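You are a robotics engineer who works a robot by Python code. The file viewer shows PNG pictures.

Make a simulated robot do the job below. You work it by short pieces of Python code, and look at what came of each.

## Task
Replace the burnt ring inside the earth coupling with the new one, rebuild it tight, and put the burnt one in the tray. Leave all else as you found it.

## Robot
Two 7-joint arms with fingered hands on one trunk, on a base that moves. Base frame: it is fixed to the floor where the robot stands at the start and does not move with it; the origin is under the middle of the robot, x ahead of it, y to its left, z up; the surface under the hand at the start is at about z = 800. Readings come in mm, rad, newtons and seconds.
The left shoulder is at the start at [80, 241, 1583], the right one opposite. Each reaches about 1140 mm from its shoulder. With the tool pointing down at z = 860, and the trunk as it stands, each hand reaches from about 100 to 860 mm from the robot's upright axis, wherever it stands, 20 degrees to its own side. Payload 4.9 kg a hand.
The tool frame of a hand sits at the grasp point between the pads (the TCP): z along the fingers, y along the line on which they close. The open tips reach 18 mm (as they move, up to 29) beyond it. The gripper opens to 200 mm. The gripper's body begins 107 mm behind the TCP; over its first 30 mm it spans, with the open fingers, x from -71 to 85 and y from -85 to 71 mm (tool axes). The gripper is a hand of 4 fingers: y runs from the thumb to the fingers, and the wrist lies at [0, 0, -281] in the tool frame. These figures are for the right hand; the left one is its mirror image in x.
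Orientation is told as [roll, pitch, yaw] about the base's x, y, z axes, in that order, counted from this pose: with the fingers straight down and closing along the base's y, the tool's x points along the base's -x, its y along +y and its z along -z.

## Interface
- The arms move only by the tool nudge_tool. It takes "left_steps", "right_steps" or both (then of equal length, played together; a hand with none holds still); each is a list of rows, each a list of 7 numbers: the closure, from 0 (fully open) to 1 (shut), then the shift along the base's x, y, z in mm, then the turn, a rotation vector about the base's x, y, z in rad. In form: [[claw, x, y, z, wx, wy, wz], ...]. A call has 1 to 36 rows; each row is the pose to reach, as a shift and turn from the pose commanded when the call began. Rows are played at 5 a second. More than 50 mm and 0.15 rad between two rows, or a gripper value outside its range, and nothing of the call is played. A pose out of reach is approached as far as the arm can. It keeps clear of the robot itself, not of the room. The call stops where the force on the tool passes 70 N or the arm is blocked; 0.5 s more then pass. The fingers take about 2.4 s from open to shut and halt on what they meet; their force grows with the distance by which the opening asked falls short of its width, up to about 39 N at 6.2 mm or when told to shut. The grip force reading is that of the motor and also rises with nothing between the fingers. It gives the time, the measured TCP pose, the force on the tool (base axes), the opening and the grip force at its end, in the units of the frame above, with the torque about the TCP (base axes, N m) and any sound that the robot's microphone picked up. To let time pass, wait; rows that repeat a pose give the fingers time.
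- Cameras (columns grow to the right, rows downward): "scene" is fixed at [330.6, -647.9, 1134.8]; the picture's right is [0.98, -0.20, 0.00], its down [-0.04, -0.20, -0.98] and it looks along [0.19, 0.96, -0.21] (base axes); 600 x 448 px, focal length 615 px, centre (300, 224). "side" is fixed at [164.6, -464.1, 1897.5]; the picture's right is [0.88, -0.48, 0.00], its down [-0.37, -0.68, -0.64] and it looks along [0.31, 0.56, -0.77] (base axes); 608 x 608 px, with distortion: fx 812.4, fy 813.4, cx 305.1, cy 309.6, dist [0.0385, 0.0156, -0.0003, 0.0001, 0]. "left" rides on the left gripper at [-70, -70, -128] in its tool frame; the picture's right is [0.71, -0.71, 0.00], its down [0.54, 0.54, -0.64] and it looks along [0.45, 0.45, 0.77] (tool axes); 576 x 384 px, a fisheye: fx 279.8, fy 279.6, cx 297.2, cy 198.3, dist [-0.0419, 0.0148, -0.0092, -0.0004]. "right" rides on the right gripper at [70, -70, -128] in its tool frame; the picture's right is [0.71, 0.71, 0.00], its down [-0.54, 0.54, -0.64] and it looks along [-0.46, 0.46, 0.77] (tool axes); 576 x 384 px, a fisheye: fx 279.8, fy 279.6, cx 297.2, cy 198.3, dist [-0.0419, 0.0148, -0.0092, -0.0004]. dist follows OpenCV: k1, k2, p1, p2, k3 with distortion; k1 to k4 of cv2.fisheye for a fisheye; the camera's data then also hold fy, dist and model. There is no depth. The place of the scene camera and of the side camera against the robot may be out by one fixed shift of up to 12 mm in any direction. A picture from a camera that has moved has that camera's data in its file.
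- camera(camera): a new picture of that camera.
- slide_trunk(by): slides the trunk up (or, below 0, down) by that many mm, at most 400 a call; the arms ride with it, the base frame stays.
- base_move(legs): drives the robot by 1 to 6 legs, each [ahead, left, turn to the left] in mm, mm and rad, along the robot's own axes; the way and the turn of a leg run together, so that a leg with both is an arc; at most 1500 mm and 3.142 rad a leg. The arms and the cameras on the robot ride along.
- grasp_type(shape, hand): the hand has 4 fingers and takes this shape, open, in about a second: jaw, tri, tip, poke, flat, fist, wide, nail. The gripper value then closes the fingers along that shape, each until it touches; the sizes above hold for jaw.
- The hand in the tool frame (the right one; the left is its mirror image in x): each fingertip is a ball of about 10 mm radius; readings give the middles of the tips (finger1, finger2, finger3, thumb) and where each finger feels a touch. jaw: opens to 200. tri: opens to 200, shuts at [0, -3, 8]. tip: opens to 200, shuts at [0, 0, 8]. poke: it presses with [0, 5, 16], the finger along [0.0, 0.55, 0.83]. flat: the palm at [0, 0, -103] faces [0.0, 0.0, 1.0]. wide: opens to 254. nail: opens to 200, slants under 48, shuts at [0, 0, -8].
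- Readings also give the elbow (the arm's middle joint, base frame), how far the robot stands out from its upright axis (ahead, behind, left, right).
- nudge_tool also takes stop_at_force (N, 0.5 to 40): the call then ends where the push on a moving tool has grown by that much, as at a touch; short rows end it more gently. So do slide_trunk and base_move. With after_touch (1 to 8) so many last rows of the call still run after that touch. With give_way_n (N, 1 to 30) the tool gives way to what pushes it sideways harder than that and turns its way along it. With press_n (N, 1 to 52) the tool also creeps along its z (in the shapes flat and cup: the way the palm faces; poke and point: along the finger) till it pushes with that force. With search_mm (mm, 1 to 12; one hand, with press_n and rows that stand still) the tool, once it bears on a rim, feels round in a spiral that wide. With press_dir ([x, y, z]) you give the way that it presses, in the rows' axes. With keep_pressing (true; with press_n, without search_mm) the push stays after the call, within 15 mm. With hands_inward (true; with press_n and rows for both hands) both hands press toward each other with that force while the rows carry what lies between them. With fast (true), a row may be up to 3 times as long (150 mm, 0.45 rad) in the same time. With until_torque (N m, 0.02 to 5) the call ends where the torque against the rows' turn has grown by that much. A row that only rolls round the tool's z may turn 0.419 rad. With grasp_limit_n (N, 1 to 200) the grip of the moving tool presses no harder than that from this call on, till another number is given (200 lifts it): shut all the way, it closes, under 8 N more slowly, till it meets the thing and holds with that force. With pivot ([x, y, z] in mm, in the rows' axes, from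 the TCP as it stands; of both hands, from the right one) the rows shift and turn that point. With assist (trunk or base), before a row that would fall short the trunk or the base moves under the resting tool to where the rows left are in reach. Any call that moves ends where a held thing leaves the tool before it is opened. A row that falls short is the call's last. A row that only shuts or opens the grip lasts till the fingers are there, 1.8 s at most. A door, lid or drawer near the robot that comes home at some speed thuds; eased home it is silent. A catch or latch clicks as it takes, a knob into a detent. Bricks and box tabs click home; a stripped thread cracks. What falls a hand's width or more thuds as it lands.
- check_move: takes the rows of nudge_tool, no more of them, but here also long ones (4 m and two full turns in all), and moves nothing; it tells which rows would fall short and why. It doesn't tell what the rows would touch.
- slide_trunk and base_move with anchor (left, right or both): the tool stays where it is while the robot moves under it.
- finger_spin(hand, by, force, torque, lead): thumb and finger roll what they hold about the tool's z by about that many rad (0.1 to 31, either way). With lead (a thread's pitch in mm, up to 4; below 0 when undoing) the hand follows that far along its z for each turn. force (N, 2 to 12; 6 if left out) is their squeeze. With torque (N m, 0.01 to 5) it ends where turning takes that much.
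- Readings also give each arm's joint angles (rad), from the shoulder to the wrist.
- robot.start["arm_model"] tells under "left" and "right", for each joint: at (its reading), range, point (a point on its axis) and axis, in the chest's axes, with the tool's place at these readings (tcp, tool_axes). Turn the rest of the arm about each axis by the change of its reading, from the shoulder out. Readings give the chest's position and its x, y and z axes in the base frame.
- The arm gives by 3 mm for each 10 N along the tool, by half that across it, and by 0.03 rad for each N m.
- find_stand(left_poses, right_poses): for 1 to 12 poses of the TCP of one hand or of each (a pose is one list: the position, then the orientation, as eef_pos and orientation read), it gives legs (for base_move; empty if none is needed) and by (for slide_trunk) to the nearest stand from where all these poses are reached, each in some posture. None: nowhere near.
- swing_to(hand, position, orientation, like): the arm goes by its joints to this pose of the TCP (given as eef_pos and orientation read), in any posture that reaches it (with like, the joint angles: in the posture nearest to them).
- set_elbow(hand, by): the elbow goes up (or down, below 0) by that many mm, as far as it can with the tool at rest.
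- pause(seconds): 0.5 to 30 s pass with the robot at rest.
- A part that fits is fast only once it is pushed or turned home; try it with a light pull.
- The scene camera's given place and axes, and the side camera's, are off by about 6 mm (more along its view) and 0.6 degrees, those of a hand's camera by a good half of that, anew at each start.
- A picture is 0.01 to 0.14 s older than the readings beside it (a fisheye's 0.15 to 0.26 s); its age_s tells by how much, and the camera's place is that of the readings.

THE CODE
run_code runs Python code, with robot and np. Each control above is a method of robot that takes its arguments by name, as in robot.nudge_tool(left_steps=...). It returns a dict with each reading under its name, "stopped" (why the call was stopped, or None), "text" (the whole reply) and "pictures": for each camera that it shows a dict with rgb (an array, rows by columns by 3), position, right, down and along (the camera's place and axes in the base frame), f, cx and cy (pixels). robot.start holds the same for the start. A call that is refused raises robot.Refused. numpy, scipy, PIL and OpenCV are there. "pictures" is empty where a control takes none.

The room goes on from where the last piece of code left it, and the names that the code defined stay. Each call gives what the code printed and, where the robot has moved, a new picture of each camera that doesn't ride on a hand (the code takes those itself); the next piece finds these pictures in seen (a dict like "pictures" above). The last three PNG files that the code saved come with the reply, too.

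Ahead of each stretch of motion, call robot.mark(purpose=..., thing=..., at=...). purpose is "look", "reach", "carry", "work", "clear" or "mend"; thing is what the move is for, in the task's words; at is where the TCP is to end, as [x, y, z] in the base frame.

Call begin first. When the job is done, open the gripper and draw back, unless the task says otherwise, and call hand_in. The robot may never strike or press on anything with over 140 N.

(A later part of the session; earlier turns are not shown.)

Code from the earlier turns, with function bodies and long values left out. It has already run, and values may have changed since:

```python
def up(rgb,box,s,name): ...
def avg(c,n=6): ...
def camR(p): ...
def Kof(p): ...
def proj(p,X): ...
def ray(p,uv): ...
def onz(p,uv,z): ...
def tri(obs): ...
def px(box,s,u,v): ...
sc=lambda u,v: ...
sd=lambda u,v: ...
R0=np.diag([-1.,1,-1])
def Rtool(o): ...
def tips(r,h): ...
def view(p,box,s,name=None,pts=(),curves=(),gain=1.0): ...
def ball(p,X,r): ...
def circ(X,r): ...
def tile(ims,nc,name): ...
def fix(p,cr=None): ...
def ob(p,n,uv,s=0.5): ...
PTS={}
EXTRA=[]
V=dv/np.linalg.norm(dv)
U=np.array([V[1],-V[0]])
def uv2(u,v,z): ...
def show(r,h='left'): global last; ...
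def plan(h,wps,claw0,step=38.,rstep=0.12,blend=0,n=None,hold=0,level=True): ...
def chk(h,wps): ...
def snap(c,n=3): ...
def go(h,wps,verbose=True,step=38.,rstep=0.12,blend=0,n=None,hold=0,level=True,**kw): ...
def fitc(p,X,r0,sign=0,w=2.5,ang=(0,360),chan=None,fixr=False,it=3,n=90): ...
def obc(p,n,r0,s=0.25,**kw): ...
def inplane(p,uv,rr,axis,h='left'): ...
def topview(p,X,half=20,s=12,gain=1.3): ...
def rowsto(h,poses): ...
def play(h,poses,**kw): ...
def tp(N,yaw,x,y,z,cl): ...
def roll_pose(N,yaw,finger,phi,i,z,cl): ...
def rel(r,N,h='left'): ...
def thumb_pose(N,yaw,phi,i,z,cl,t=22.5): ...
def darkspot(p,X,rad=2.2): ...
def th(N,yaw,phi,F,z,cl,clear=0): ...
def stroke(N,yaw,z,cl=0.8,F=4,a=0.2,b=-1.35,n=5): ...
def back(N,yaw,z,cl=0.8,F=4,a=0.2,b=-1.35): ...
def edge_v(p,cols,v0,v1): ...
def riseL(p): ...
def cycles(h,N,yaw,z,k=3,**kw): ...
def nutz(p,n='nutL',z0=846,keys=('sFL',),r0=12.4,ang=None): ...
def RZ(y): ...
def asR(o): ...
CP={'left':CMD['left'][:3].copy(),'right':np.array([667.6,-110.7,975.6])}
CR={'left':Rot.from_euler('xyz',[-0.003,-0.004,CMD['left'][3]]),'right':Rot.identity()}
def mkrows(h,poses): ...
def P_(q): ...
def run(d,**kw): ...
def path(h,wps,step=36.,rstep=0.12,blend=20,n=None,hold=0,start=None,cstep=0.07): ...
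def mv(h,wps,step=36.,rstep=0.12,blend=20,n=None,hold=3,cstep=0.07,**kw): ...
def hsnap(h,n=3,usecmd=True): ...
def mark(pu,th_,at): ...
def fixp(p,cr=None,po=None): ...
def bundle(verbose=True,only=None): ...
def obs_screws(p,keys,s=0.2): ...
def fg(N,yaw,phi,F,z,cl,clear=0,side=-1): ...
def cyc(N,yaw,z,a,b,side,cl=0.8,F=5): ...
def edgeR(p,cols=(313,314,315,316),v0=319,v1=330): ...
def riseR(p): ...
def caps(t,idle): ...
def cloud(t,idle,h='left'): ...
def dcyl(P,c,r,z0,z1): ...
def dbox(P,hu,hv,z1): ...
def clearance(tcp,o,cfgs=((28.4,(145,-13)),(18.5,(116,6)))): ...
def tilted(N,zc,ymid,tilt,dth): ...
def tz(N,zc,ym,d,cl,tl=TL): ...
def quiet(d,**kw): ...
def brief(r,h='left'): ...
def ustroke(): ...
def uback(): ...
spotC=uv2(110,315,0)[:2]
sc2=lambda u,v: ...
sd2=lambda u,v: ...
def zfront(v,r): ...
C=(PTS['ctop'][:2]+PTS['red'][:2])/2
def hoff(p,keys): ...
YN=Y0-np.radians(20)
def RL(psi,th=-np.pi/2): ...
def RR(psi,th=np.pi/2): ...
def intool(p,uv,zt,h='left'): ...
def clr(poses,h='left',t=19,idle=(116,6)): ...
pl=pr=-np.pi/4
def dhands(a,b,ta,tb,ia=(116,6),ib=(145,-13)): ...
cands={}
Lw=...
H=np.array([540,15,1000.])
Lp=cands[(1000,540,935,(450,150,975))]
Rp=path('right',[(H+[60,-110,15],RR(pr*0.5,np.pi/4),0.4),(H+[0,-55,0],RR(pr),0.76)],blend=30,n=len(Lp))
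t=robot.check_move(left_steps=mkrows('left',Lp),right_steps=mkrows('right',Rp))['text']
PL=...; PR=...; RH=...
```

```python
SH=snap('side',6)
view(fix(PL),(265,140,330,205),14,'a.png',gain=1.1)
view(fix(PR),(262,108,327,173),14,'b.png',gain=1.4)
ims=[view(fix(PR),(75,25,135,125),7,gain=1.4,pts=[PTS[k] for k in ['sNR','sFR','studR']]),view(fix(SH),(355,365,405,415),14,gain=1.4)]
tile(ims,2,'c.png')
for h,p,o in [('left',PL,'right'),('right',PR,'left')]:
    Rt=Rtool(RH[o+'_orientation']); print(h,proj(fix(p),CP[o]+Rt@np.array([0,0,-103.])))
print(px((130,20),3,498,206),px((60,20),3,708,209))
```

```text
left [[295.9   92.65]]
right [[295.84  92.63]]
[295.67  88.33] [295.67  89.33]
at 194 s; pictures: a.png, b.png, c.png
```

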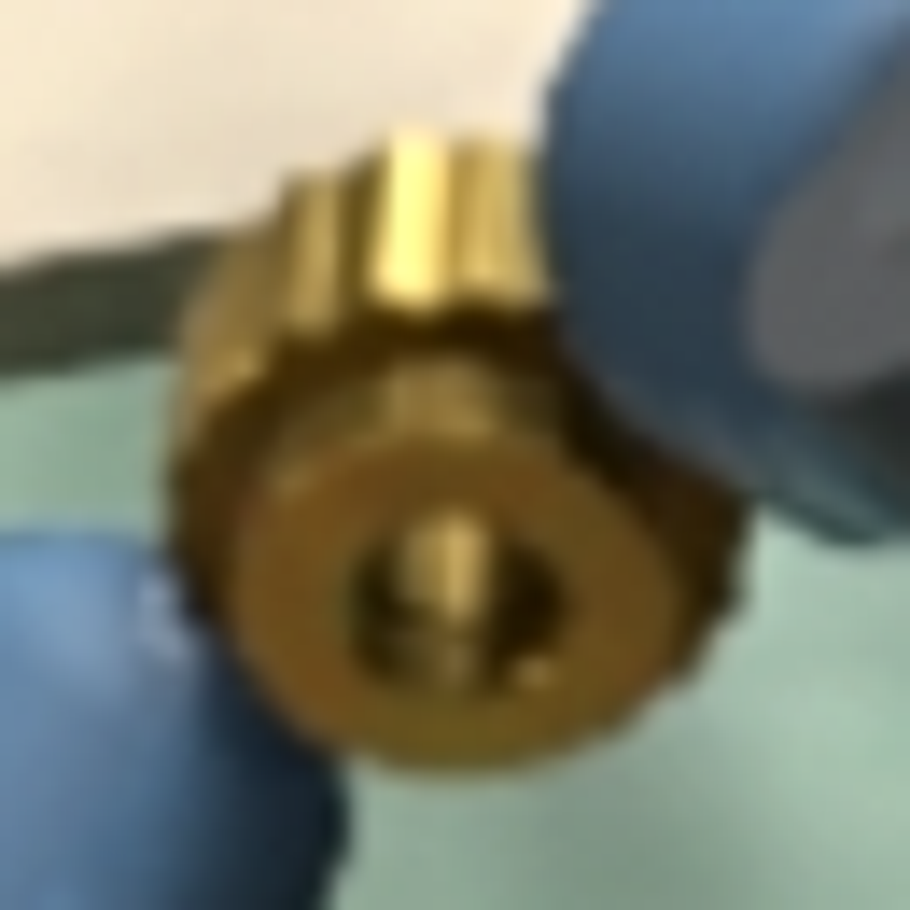

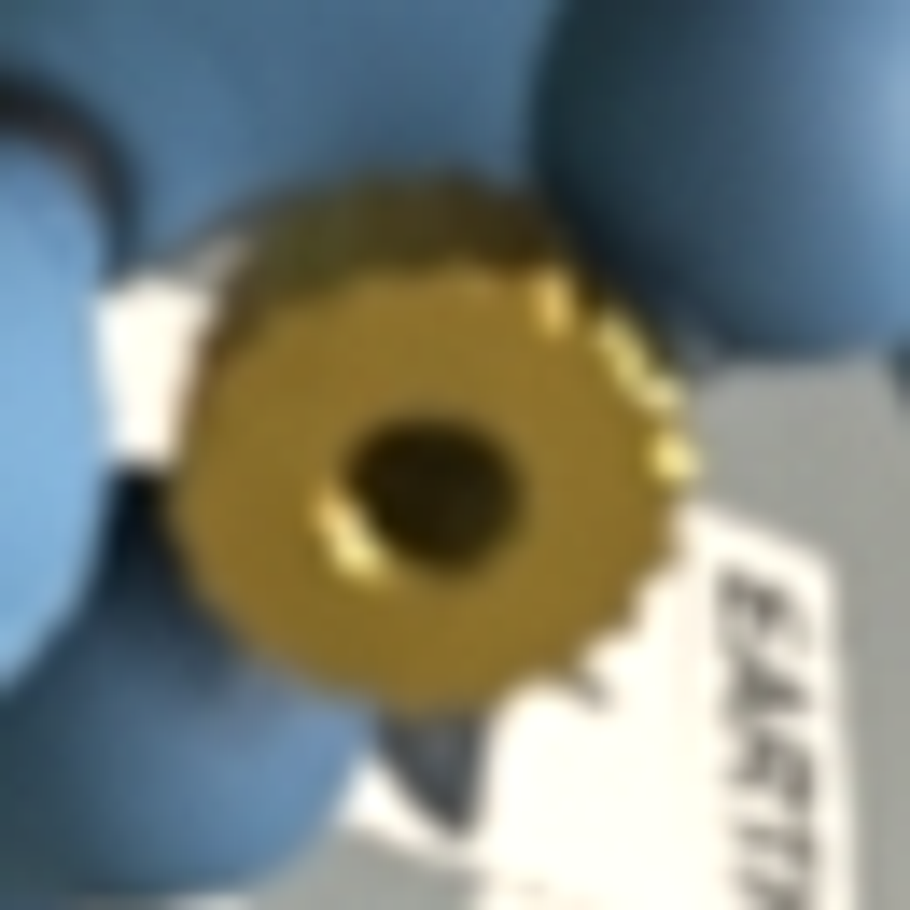

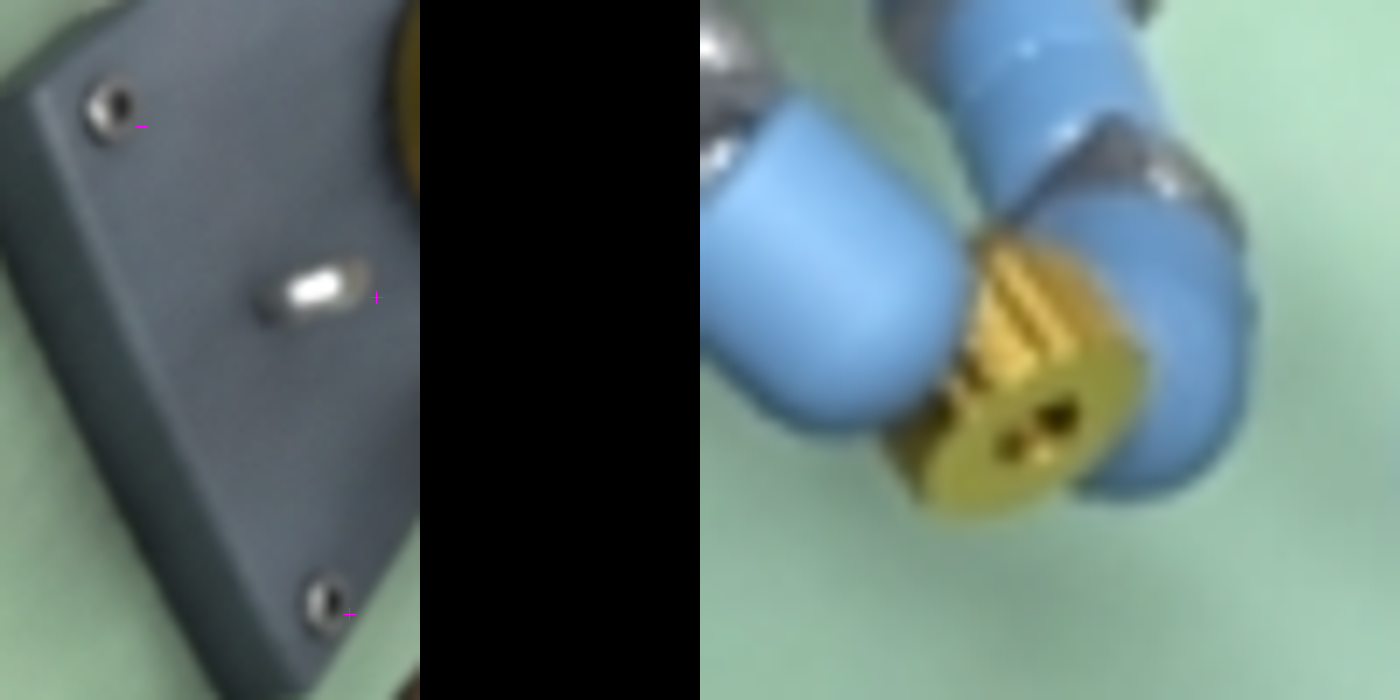

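```python
ob(PR,'sNR',px((75,25),7,120,105),.3);ob(PR,'sFR',px((75,25),7,331,603),.3);ob(PR,'studR',px((75,25),7,356,277),.5)
ob(PR,'ntop',px((262,108),14,428,490),.25);ob(SH,'ntop',px((355,365),14,335,432),.3)
ob(PL,'ncol',px((265,140),14,455,603),.25); ob(PL,'nmid',px((265,140),14,461,522),.4)
PTS['ntop']=np.array([539,13,1000.]);PTS['ncol']=np.array([540,31,1000.]);PTS['nmid']=np.array([540,26,1000.])
ob(PL,'palmR',px((130,20),3,498,206),.4);ob(PR,'palmL',px((60,20),3,708,209),.4)
PTS['palmR']=CP['right']+[0,-105,0];PTS['palmL']=CP['left']+[0,105,0]
pR_,pL_=CP['right'].copy(),CP['left'].copy()
ob(SH,'new',(517.2,454.3),.7)
EXTRA.append(lambda p:[(np.linalg.norm(p['ntop']-p['ncol'])-18.2)/.3]+list((p['nmid']-(p['ncol']+(p['ntop']-p['ncol'])*5/18.2))/.3)+list((p['palmR']-pR_)[[0,2]]/1)+list((p['palmL']-pL_)[[0,2]]/1)+[((p['palmL']-pL_)[1]+(p['palmR']-pR_)[1])/1,(p['new'][2]-813.3)/.7])
bundle(only=['ntop','ncol','nmid','palmL','palmR','new','sNR','sFR','studR'])
ax=PTS['ntop']-PTS['ncol'];ax/=np.linalg.norm(ax);print(ax,np.degrees(np.arccos(-ax[1])))
Rt=Rtool(RH['left_orientation']); print('in left tool',Rt.T@(PTS['ntop']-CP['left']),Rt.T@(PTS['ncol']-CP['left']))
def circ3(X,ax,r):
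    a=np.cross(ax,[0.3,0.1,1]);a/=np.linalg.norm(a);b=np.cross(ax,a);t=np.linspace(0,2*np.pi,49)[:,None]; return X+r*(np.cos(t)*a+np.sin(t)*b)
cv_=[circ3(PTS['ntop'],ax,12.4),circ3(PTS['ntop']-ax*13.2,ax,12.4),circ3(PTS['ncol'],ax,9.3)]
tile([view(fixp(PL),(265,140,330,205),9,curves=cv_),view(fixp(PR),(262,108,327,173),9,curves=cv_,gain=1.4),view(fixp(SH),(355,365,405,415),12,curves=cv_,gain=1.4)],2,'a.png')
```

```text
scene [-3.49 -4.17 -1.9 ] [-1.06 -9.29  9.34] sd [2.01 1.74 1.94 1.93 2.2  2.6 ]
side [ 1.77 -2.09 -0.71] [-1.48  0.43 -1.14] sd [3.72 3.98 2.09 3.18 2.98 1.83]
left [ 0.08 -0.63  1.14] [-5.21  7.89 -1.46] sd [0.77 0.92 0.85 3.47 2.82 2.06]
right [ 1.84 -0.03  4.04] [-1.05  1.93 -2.48] sd [1.38 1.17 1.38 3.78 3.92 3.42]
ncol [ 538.41   25.42 1000.69] sd [0.73 0.85 1.17] res [0.1]
new [740.56 -84.92 813.45] sd [0.99 1.03 0.64] res [0.1, 0.2, 0.3]
nmid [ 538.19   20.19 1000.62] sd [0.67 0.86 1.01] res [0.5]
ntop [537.71   7.29 999.1 ] sd [0.65 0.85 0.81] res [0.1, 0.1]
palmL [ 540.34  140.1  1000.81] sd [0.9  3.23 0.76] res [0.2]
palmR [ 540.29 -153.2  1000.33] sd [0.71 3.25 0.9 ] res [0.1]
sFR [524.83  70.63 822.79] sd [0.47 0.51 0.73] res [0.8, 0.3, 0.1, 0.2, 0.1, 0.1, 0.2, 0.2, 0.1, 0.2]
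sNR [440.71  46.01 822.69] sd [0.45 0.49 0.74] res [0.6, 0.2, 0.0, 0.0, 0.1]
studR [477.84  75.53 836.91] sd [0.46 0.61 0.76] res [0.3, 0.7, 0.3]
pose offs [[-0.3, -0.0, 0.2], [0.2, 0.2, 0.2], [0.2, -0.6, -0.5], [0.5, 0.0, 0.4], [0.3, -0.3, -0.5], [0.6, 0.3, -1.0], [0.6, -0.2, -0.5], [-0.4, 1.6, 0.2], [-0.8, -0.1, 0.4], [-0.5, -0.2, 0.3], [-0.1, 0.4, 0.1], [-0.1, 0.5, -1.0]]
[-0.04 -1.   -0.09] 5.4942965654034115
in left tool [ 2.39 -1.11 19.69] [ 0.64 -1.62  1.57]
at 194 s; pictures: a.png
```

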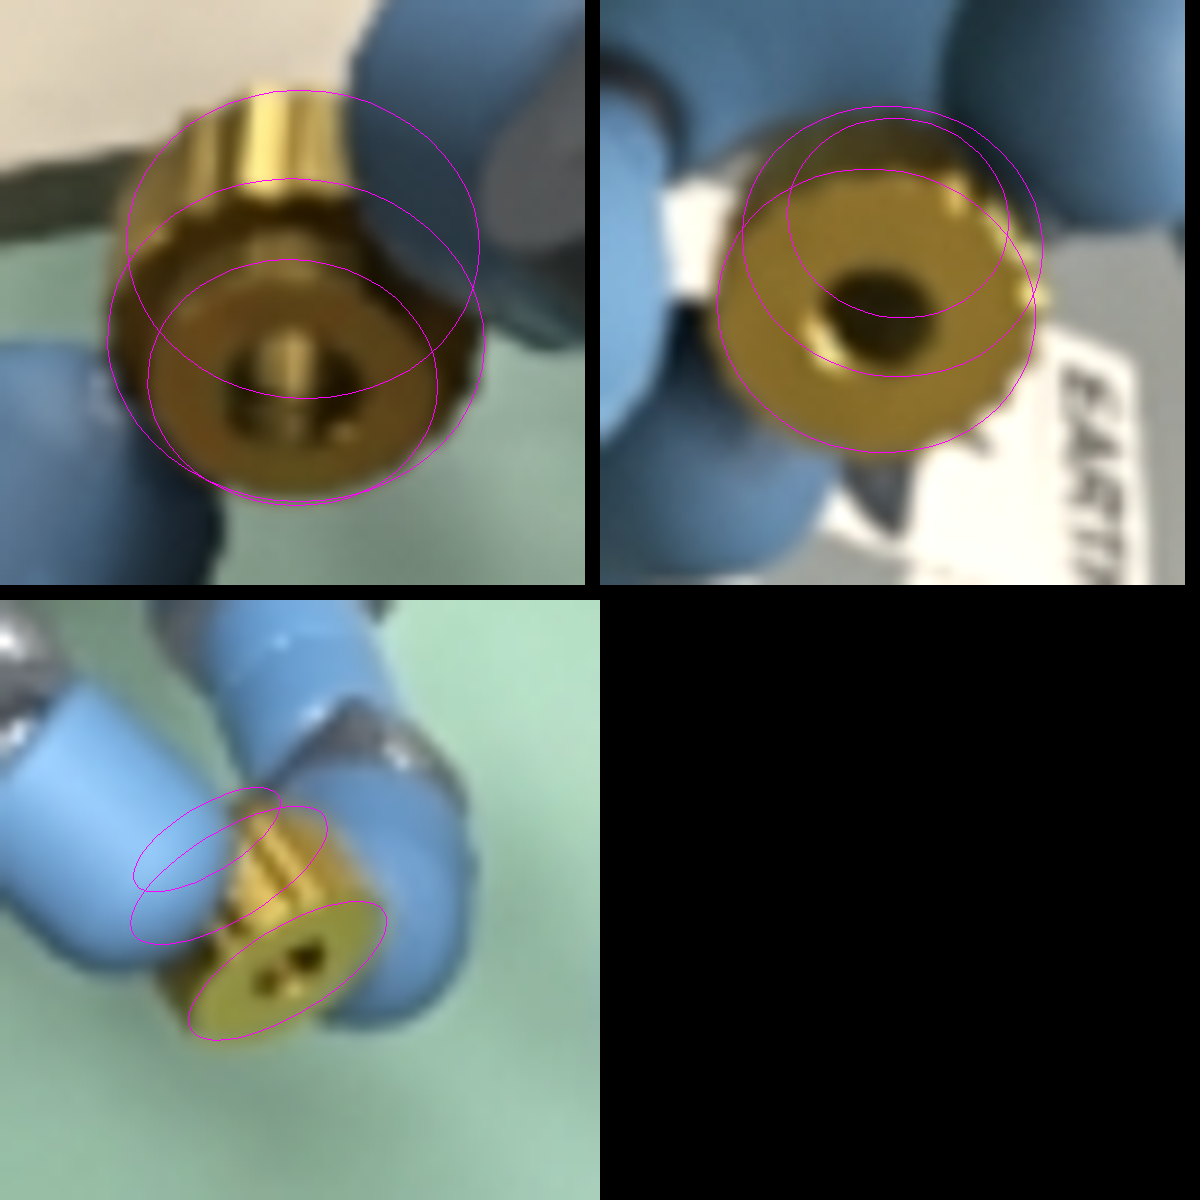

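```python
G=np.array([538.3,5.5,999.2])
r=run({'right':path('right',[(G+[0,-12,0],RR(pr),0.79)],step=14)+[(G+[0,d,0],RR(pr),0.8) for d in (-7,-3,0,0,0,0)]},stop_at_force=6)
PR2=hsnap('right');PL2=hsnap('left')
tile([view(fix(PL2),(235,110,365,230),5,gain=1.1),view(fix(PR2),(230,110,360,230),5,gain=1.3),view(fix(snap('side',4)),(345,355,425,430),8,gain=1.3)],2,'a.png')
print(r.get('left_touch'),r['left_contact_force'])
```

```text
t 196.8 stopped None
 pos [536.6, 4.5, 999.8] ori [1.568, 0.784, 0.002] F [0.0, -0.4, -0.1] M [-0.01, -0.02, 0.0]
 open 39.5 grip 0.1 tips [[145.8, -0.2, -12.3], [-0.1, 29.6, 7.8], [-145.3, -0.1, -14.0], [-0.6, -29.9, 7.9]]
   left_mean force : [0.17, 0.07, -0.65]
   left_touch : [None, [-1.3, 11.8, 7.9], None, [1.2, -13.0, 8.0]]
   right_mean force : [0.07, 0.12, 0.17]
   right joints allow a turn about the tool's z of : [4.014, -1.92]
 cmd [538.3   5.5 999.2] [ 1.57  0.79 -0.  ] err [-1.7 -1.   0.6] j [0.204, 0.051, -0.133, 1.286, 1.56, -1.642, -1.025]
[None, [-1.3, 11.8, 7.9], None, [1.2, -13.0, 8.0]] [-0.5, 0.4, -0.4]
at 197 s; pictures: scene, side, a.png
```

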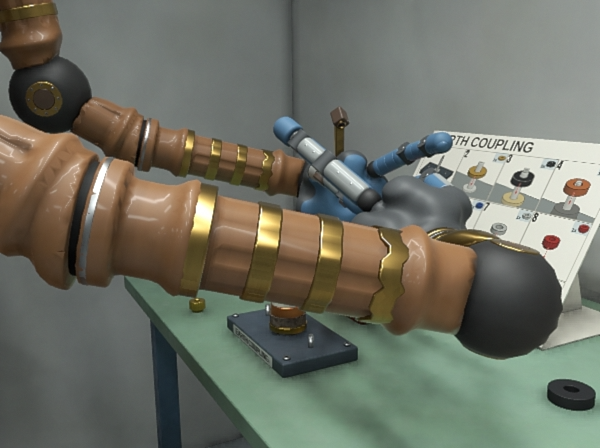

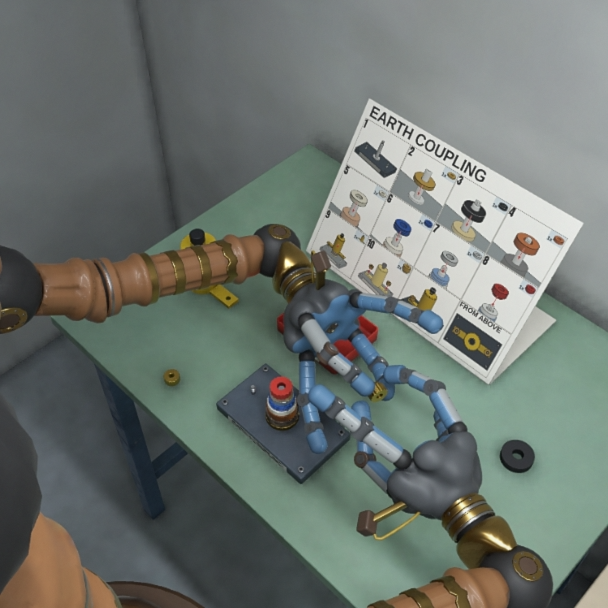

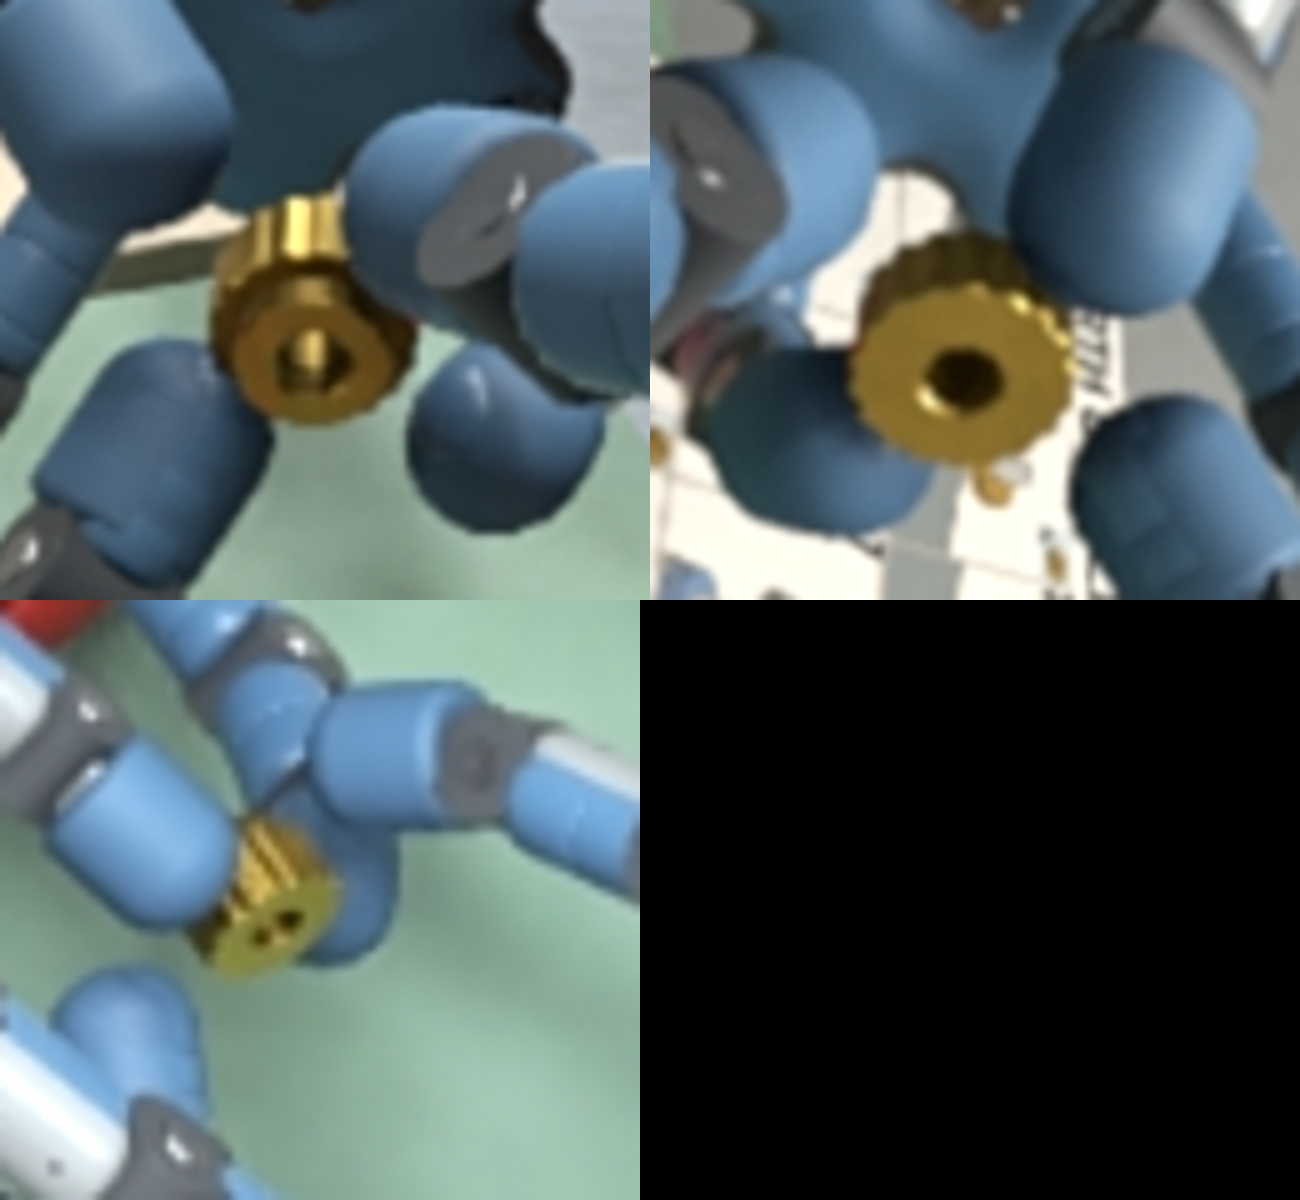

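```python
for zt in (0,2,4): print(intool(PR2,px((230,110),5,311,378),zt,'right'))
r=run({'right':[(G,RR(pr),1.0)]*9},grasp_limit_n=5)
print(r.get('right_touch'),r.get('left_touch'),r['left_fingertips'])
PR3=hsnap('right');PL3=hsnap('left')
tile([view(fix(PL3),(235,110,365,230),5,gain=1.1),view(fix(PR3),(230,110,360,230),5,gain=1.3),view(fix(snap('side',4)),(345,355,425,430),8,gain=1.3)],2,'a.png')
```

```text
[ 0.08 -1.36  0.  ]
[-1.03 -0.31  2.  ]
[-2.14  0.74  4.  ]
t 199.6 stopped None
 pos [536.6, 4.6, 999.8] ori [1.568, 0.784, 0.002] F [0.3, -1.0, -0.1] M [-0.01, -0.01, 0.01]
 open 21.7 grip 4.2 tips [[120.8, -0.2, 4.8], [0.0, 20.6, 7.6], [-120.9, 0.1, 4.1], [0.2, -21.4, 8.5]]
   left_mean force : [0.23, -0.12, -0.57]
   left_touch : [None, [-1.0, 12.2, 7.7], None, [1.0, -13.5, 7.9]]
   right_mean force : [-0.15, 0.08, 0.07]
   right_touch : [None, [-1.1, 11.9, 8.1], None, [0.4, -13.0, 7.9]]
   right joints allow a turn about the tool's z of : [4.014, -1.92]
 cmd [538.3   5.5 999.2] [ 1.57  0.79 -0.  ] err [-1.7 -0.9  0.6] j [0.204, 0.051, -0.134, 1.286, 1.56, -1.642, -1.025]
[None, [-1.1, 11.9, 8.1], None, [0.4, -13.0, 7.9]] [None, [-1.0, 12.2, 7.7], None, [1.0, -13.5, 7.9]] [[-115.8, -0.4, 5.8], [0.1, 19.2, 7.6], [115.4, 0.2, 6.0], [0.2, -19.0, 7.6]]
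at 200 s; pictures: scene, side, a.png
```

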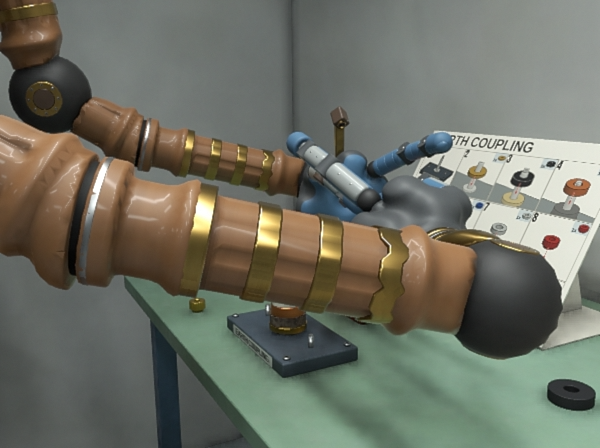

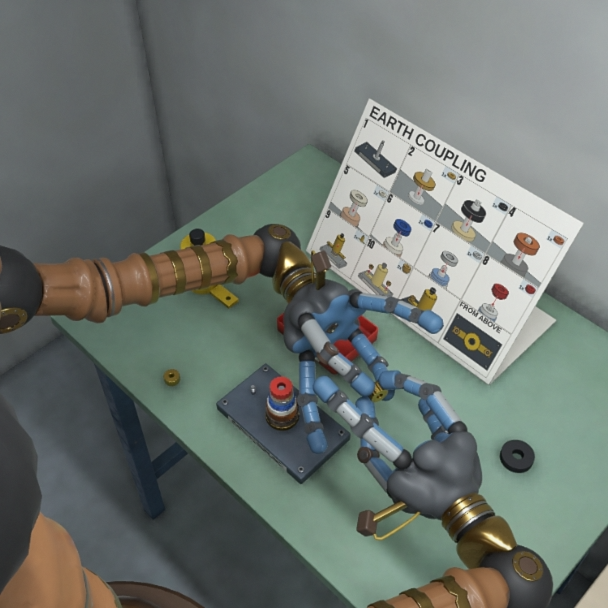

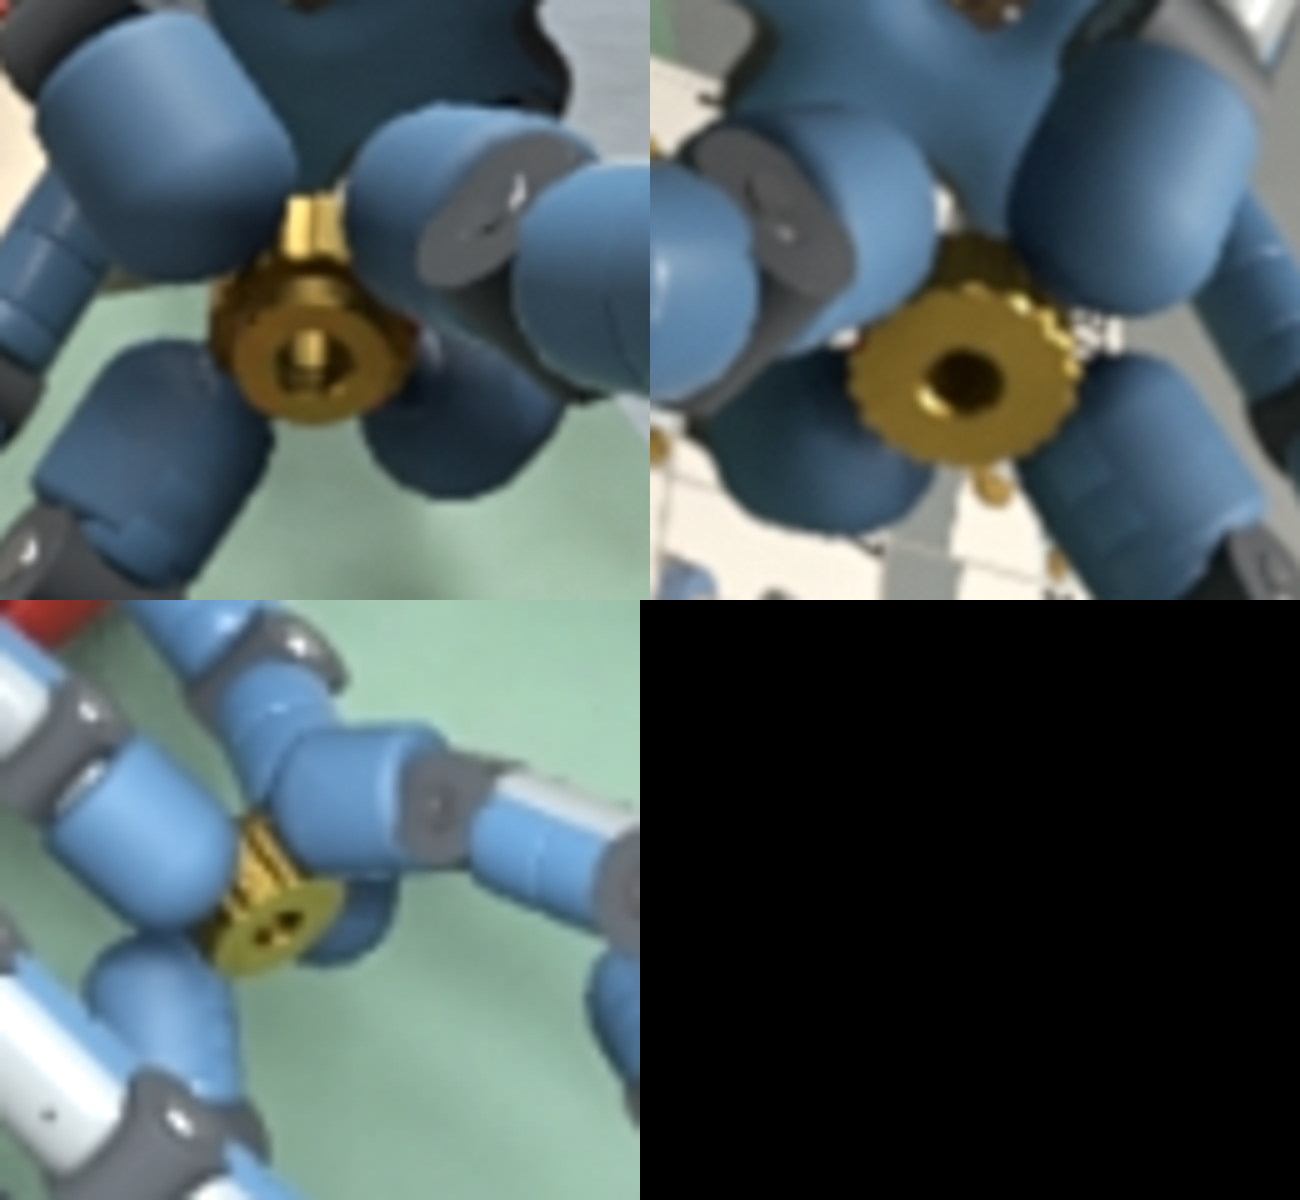

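```python
r=quiet({'right':[(G,RR(pr),1.0)]*2},grasp_limit_n=9); brief(r,'right')
r=quiet({'left':[(CP['left'].copy(),RL(pl),0.78)]*2}); brief(r); brief(r,'right')
spotL=uv2(-60,-215,0)[:2]; YS=-2.4
Lp=path('left',[(CP['left']+[0,40,0],RL(pl),0.78),(np.array([495,130,1010.]),RL(-1.4,-0.6),0.78),(np.r_[C,975],YS,0.78)],blend=25)
Rp=path('right',[(G+[0,-40,0],RR(pr),1.0),(np.r_[spotL+[20,0],960],RR(-0.3,0.55),1.0),(np.r_[spotL,890],0.0,1.0),(np.r_[spotL,832],0.0,1.0)],blend=25)
n=max(len(Lp),len(Rp)); Lp+=[Lp[-1]]*(n-len(Lp)); Rp+=[Rp[-1]]*(n-len(Rp))
print(n,clr(Lp,'left',32,(145,-13)),clr(Rp,'right'))
print([round(dhands(a,b,32,19,(145,-13),(116,6))) for a,b in zip(Lp,Rp)])
print(robot.check_move(left_steps=mkrows('left',Lp),right_steps=mkrows('right',Rp))['text'])
```

```text
t 200.3 None pos [536.5, 4.7, 999.7] Fm [-0.49, 0.19, 0.01] F [-0.1, 1.7, -1.2] M [-0.01, -0.01, 0.01] op 21.4 touch [None, [-0.8, 12.2, 8.0], None, [0.0, -12.9, 7.8]] {}
t 202.2 None pos [540.0, 26.9, 999.5] Fm [0.08, -0.05, -0.14] F [0.8, -0.3, 0.2] M [-0.02, 0.02, 0.03] op 44.6 touch None {}
t 202.2 None pos [536.7, 4.5, 999.7] Fm [-0.49, 0.04, 0.03] F [-0.1, 0.2, 0.2] M [-0.05, -0.01, 0.0] op 21.4 touch [None, [-0.6, 12.3, 8.1], None, [0.1, -12.9, 8.0]] {}
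23 [-18.51  81.06  62.03  82.03 170.08] [126.85 432.61  72.75  12.5  195.1 ]
[20, 58, 77, 85, 94, 103, 113, 114, 106, 99, 92, 85, 73, 60, 50, 45, 43, 59, 77, 86, 92, 99, 102]
every row is in reach
left fingertips at the last pose, as now bent (base frame): [[351.0, 40.0, 987.0], [480.0, 116.0, 966.0], [564.0, 234.0, 984.0], [438.0, 161.0, 966.0]]
right fingertips at the last pose, as now bent (base frame): [[347.0, -86.0, 827.0], [463.0, -67.0, 825.0], [579.0, -86.0, 827.0], [463.0, -106.0, 825.0]]
at 202 s; pictures: scene, side
```

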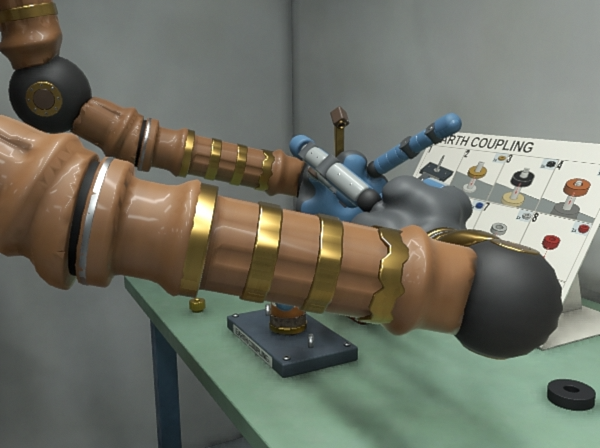

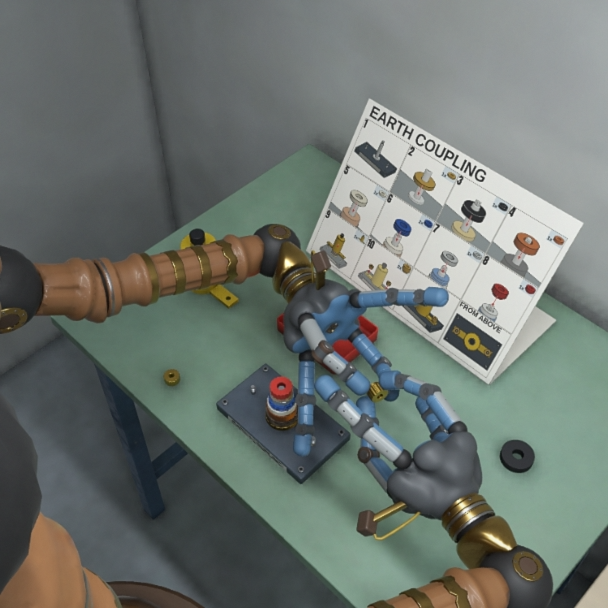

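```python
Rp0=path('right',[(G+[0,-40,0],RR(pr),1.0),(np.r_[spotL+[20,0],960],RR(-0.3,0.55),1.0),(np.r_[spotL,890],0.0,1.0),(np.r_[spotL,832],0.0,1.0)],blend=25)
good=[]
for mid in [(520,100,1050),(540,120,1040),(520,130,1060)]:
    Lp=path('left',[(CP['left']+[0,35,8],RL(pl),0.78),(np.array(mid,float),RL(-1.2,-0.8),0.78),(np.r_[C,975],YS,0.78)],blend=25,n=len(Rp0))
    t=robot.check_move(left_steps=mkrows('left',Lp),right_steps=mkrows('right',Rp0))['text'].split('\n')[0]
    c=clr(Lp,'left',32,(145,-13)); d=min(dhands(a,b,32,19,(145,-13),(116,6)) for a,b in list(zip(Lp,Rp0))[1:]); print(mid,c,round(d),t[:120])
    if t.startswith('every') and c.min()>25 and d>25: good.append(Lp)
if good:
    mark('carry','fallen thumb nut: set it upright on the table',np.r_[spotL,820])
    r=run({'left':good[0],'right':Rp0})
    r=run({'right':[(np.r_[spotL,z],0.0,1.0) for z in np.arange(829,813,-2.0)]},stop_at_force=2.5)
    PR4=hsnap('right'); PL4=hsnap('left')
    view(fix(PR4),(200,80,400,260),5,'a.png',gain=1.3)
    view(fix(PL4),(130,20,530,300),3,'b.png',curves=[circ(PTS['red'],16.5)],pts=[PTS[k] for k in ['sNR','sFL','sFR','sNL','studL','studR']],gain=1.1)
```

```text
(520, 100, 1050) [ -4.06  88.4   68.25  88.25 175.72] 51 every row is in reach
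(540, 120, 1040) [ -8.79  88.08  68.25  88.25 175.06] 54 every row is in reach
(520, 130, 1060) [ -2.31  88.05  68.25  88.25 175.65] 56 every row is in reach
at 202 s; pictures: scene, side
```

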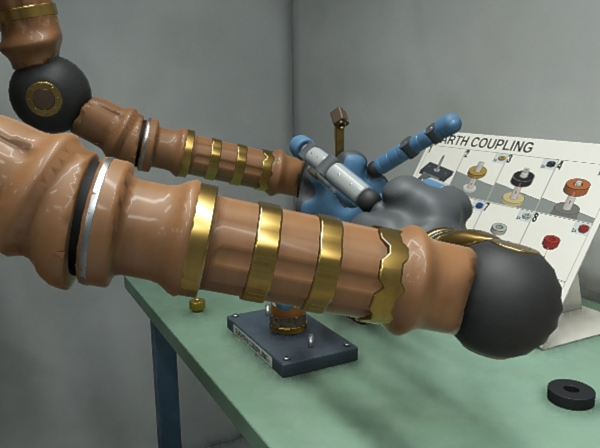

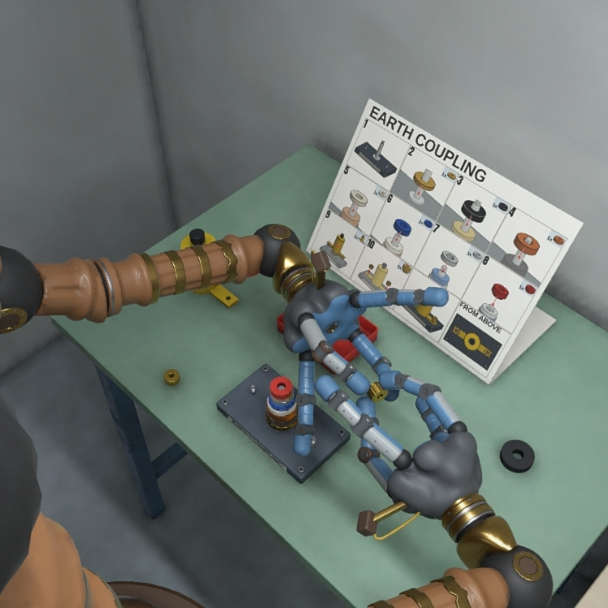

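```python
good=[]
for w1 in [(10,30,15),(20,30,25)]:
  for mid,ps_,tl in [((570,80,1060),-1.3,-0.8),((570,90,1050),-1.6,-0.7),((550,70,1070),-1.5,-0.7)]:
    Lp=path('left',[(CP['left']+w1,RL(pl-0.08),0.78),(np.array(mid,float),RL(ps_,tl),0.78),(np.r_[C,975],YS,0.78)],blend=25,n=len(Rp0))
    t=robot.check_move(left_steps=mkrows('left',Lp),right_steps=mkrows('right',Rp0))['text'].split('\n')[0]
    c=clr(Lp,'left',32,(145,-13)); d=min(dhands(a,b,32,19,(145,-13),(116,6)) for a,b in list(zip(Lp,Rp0))[1:]); print(w1,mid,c,round(d),t[:120])
    if t.startswith('every') and c.min()>25 and d>25: good.append(Lp)
if good:
    mark('carry','fallen thumb nut: set it upright on the table',np.r_[spotL,820])
    r=run({'left':good[0],'right':Rp0})
    r=run({'right':[(np.r_[spotL,z],0.0,1.0) for z in np.arange(829,813,-2.0)]},stop_at_force=2.5)
    PR4=hsnap('right'); PL4=hsnap('left')
    view(fix(PR4),(200,80,400,260),5,'a.png',gain=1.3)
    view(fix(PL4),(130,20,530,300),3,'b.png',curves=[circ(PTS['red'],16.5)],pts=[PTS[k] for k in ['sNR','sFL','sFR','sNL','studL','studR']],gain=1.1)
```

```text
(10, 30, 15) (570, 80, 1060) [  5.45  99.84  67.92  87.92 171.43] 42 every row is in reach
(10, 30, 15) (570, 90, 1050) [  5.86  99.09  67.89  87.89 170.52] 45 every row is in reach
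(10, 30, 15) (550, 70, 1070) [  4.63  99.57  67.9   87.9  171.31] 42 every row is in reach
(20, 30, 25) (570, 80, 1060) [ 13.15 105.18  69.83  89.83 168.14] 42 every row is in reach
(20, 30, 25) (570, 90, 1050) [ 12.64 105.19  69.76  89.76 167.9 ] 45 every row is in reach
(20, 30, 25) (550, 70, 1070) [ 12.07 105.19  69.79  89.79 168.14] 42 every row is in reach
at 202 s; pictures: scene, side
```

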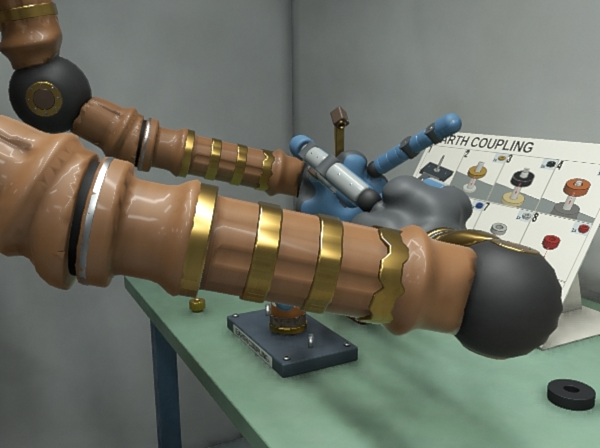

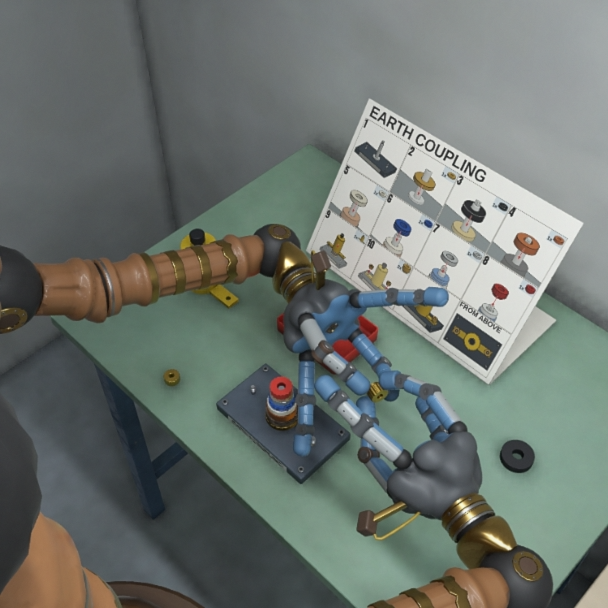

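```python
good=[]
for w1 in [(20,0,45),(30,5,55)]:
  for mid,ps_,tl in [((560,70,1065),-1.4,-0.7)]:
    Lp=[(CP['left'].copy(),CR['left'],0.78)]*2+path('left',[(CP['left']+w1,RL(pl-0.12,-1.5),0.78),(np.array(mid,float),RL(ps_,tl),0.78),(np.r_[C,975],YS,0.78)],blend=25,n=len(Rp0)-2)
    t=robot.check_move(left_steps=mkrows('left',Lp),right_steps=mkrows('right',Rp0))['text'].split('\n')[0]
    c=[round(clr([q],'left',32,(145,-13)).min()) for q in Lp]; d=[round(dhands(a,b,32,19,(145,-13),(116,6))) for a,b in zip(Lp,Rp0)]; print(w1,mid,c,d,t[:120])
    if t.startswith('every') and min(c)>20 and min(d[2:])>25: good.append(Lp)
if good:
    mark('carry','fallen thumb nut: set it upright on the table',np.r_[spotL,820])
    r=run({'left':good[0],'right':Rp0})
    r=run({'right':[(np.r_[spotL,z],0.0,1.0) for z in np.arange(829,813,-2.0)]},stop_at_force=2.5)
    PR4=hsnap('right'); PL4=hsnap('left')
    view(fix(PR4),(200,80,400,260),5,'a.png',gain=1.3)
    view(fix(PL4),(130,20,530,300),3,'b.png',curves=[circ(PTS['red'],16.5)],pts=[PTS[k] for k in ['sNR','sFL','sFR','sNL','studL','studR']],gain=1.1)
```

```text
(20, 0, 45) (560, 70, 1065) [26, 26, 33, 52, 46, 33, 30, 39, 56, 77, 94, 103, 113, 104, 90, 79, 68, 57, 51, 49] [16, 30, 34, 46, 61, 68, 76, 84, 93, 99, 101, 77, 56, 42, 36, 37, 45, 70, 94, 102] every row is in reach
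(30, 5, 55) (560, 70, 1065) [26, 26, 33, 52, 54, 41, 37, 42, 56, 75, 93, 102, 111, 106, 91, 79, 68, 58, 51, 49] [16, 30, 35, 51, 67, 73, 80, 88, 93, 98, 104, 80, 59, 44, 37, 37, 45, 70, 94, 102] every row is in reach
t 207.3 stopped None
 pos [458.8, 138.7, 974.3] ori [0.001, -0.007, -2.404] F [0.2, 0.3, 0.2] M [-0.03, 0.0, 0.01]
 open 44.6 grip 0.1 tips [[-146.2, 0.1, -13.1], [0.0, 30.9, 7.9], [146.5, 0.4, -12.9], [0.1, -31.0, 7.6]]
   right_touch : [None, [-2.1, 12.5, 8.7], None, [1.1, -13.2, 7.5]]
   left joints allow a turn about the tool's z of : [4.014, -3.316]
   right joints allow a turn about the tool's z of : [4.189, -1.745]
 cmd [459.49 138.78 975.  ] [ 0.   0.  -2.4] err [-0.69 -0.08 -0.7 ] j [1.204, 0.648, -1.974, 2.073, 0.604, -1.747, 0.143]
t 207.3 stopped None
 pos [462.7, -86.9, 832.6] ori [-0.001, -0.003, 0.002] F [0.1, 0.0, 0.0] M [-0.03, 0.02, 0.02]
 open 20.0 grip 9.1 tips [[115.6, 0.1, 5.5], [0.5, 19.1, 7.6], [-114.9, -0.5, 5.6], [0.6, -19.3, 7.4]]
   right_touch : [None, [-2.1, 12.5, 8.7], None, [1.1, -13.2, 7.5]]
   left joints allow a turn about the tool's z of : [4.014, -3.316]
   right joints allow a turn about the tool's z of : [4.189, -1.745]
 cmd [463.53 -84.4  832.  ] [0. 0. 0.] err [-0.83 -2.5   0.6 ] j [-0.045, -0.108, -0.304, 1.728, -0.033, -1.621, -1.227]
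t 209.5 stopped stopped in row 8 (right hand): the force on the tool changed by as much as was asked; the commanded pose now lies on the row's line, as far along as the tool got
 pos [463.2, -86.4, 820.4] ori [-0.001, -0.003, 0.002] F [0.7, 0.0, 0.2] M [-0.04, 0.03, -0.01]
 open 20.0 grip 8.9 tips [[115.6, 0.1, 5.5], [0.5, 19.1, 7.6], [-114.9, -0.5, 5.6], [0.6, -19.3, 7.4]]
   right_touch : [None, [-0.7, 12.6, 8.2], None, [1.3, -13.1, 7.9]]
   right joints allow a turn about the tool's z of : [4.189, -1.745]
   stopped in row 8 (right hand) : the force on the tool changed by as much as was asked; the commanded pose now lies on the row's line, as far along as the tool got
 cmd [463.53 -84.4  820.4 ] [0. 0. 0.] err [-0.33 -2.    0.  ] j [-0.047, -0.106, -0.304, 1.695, -0.031, -1.59, -1.225]
at 210 s; pictures: scene, side, a.png, b.png
```

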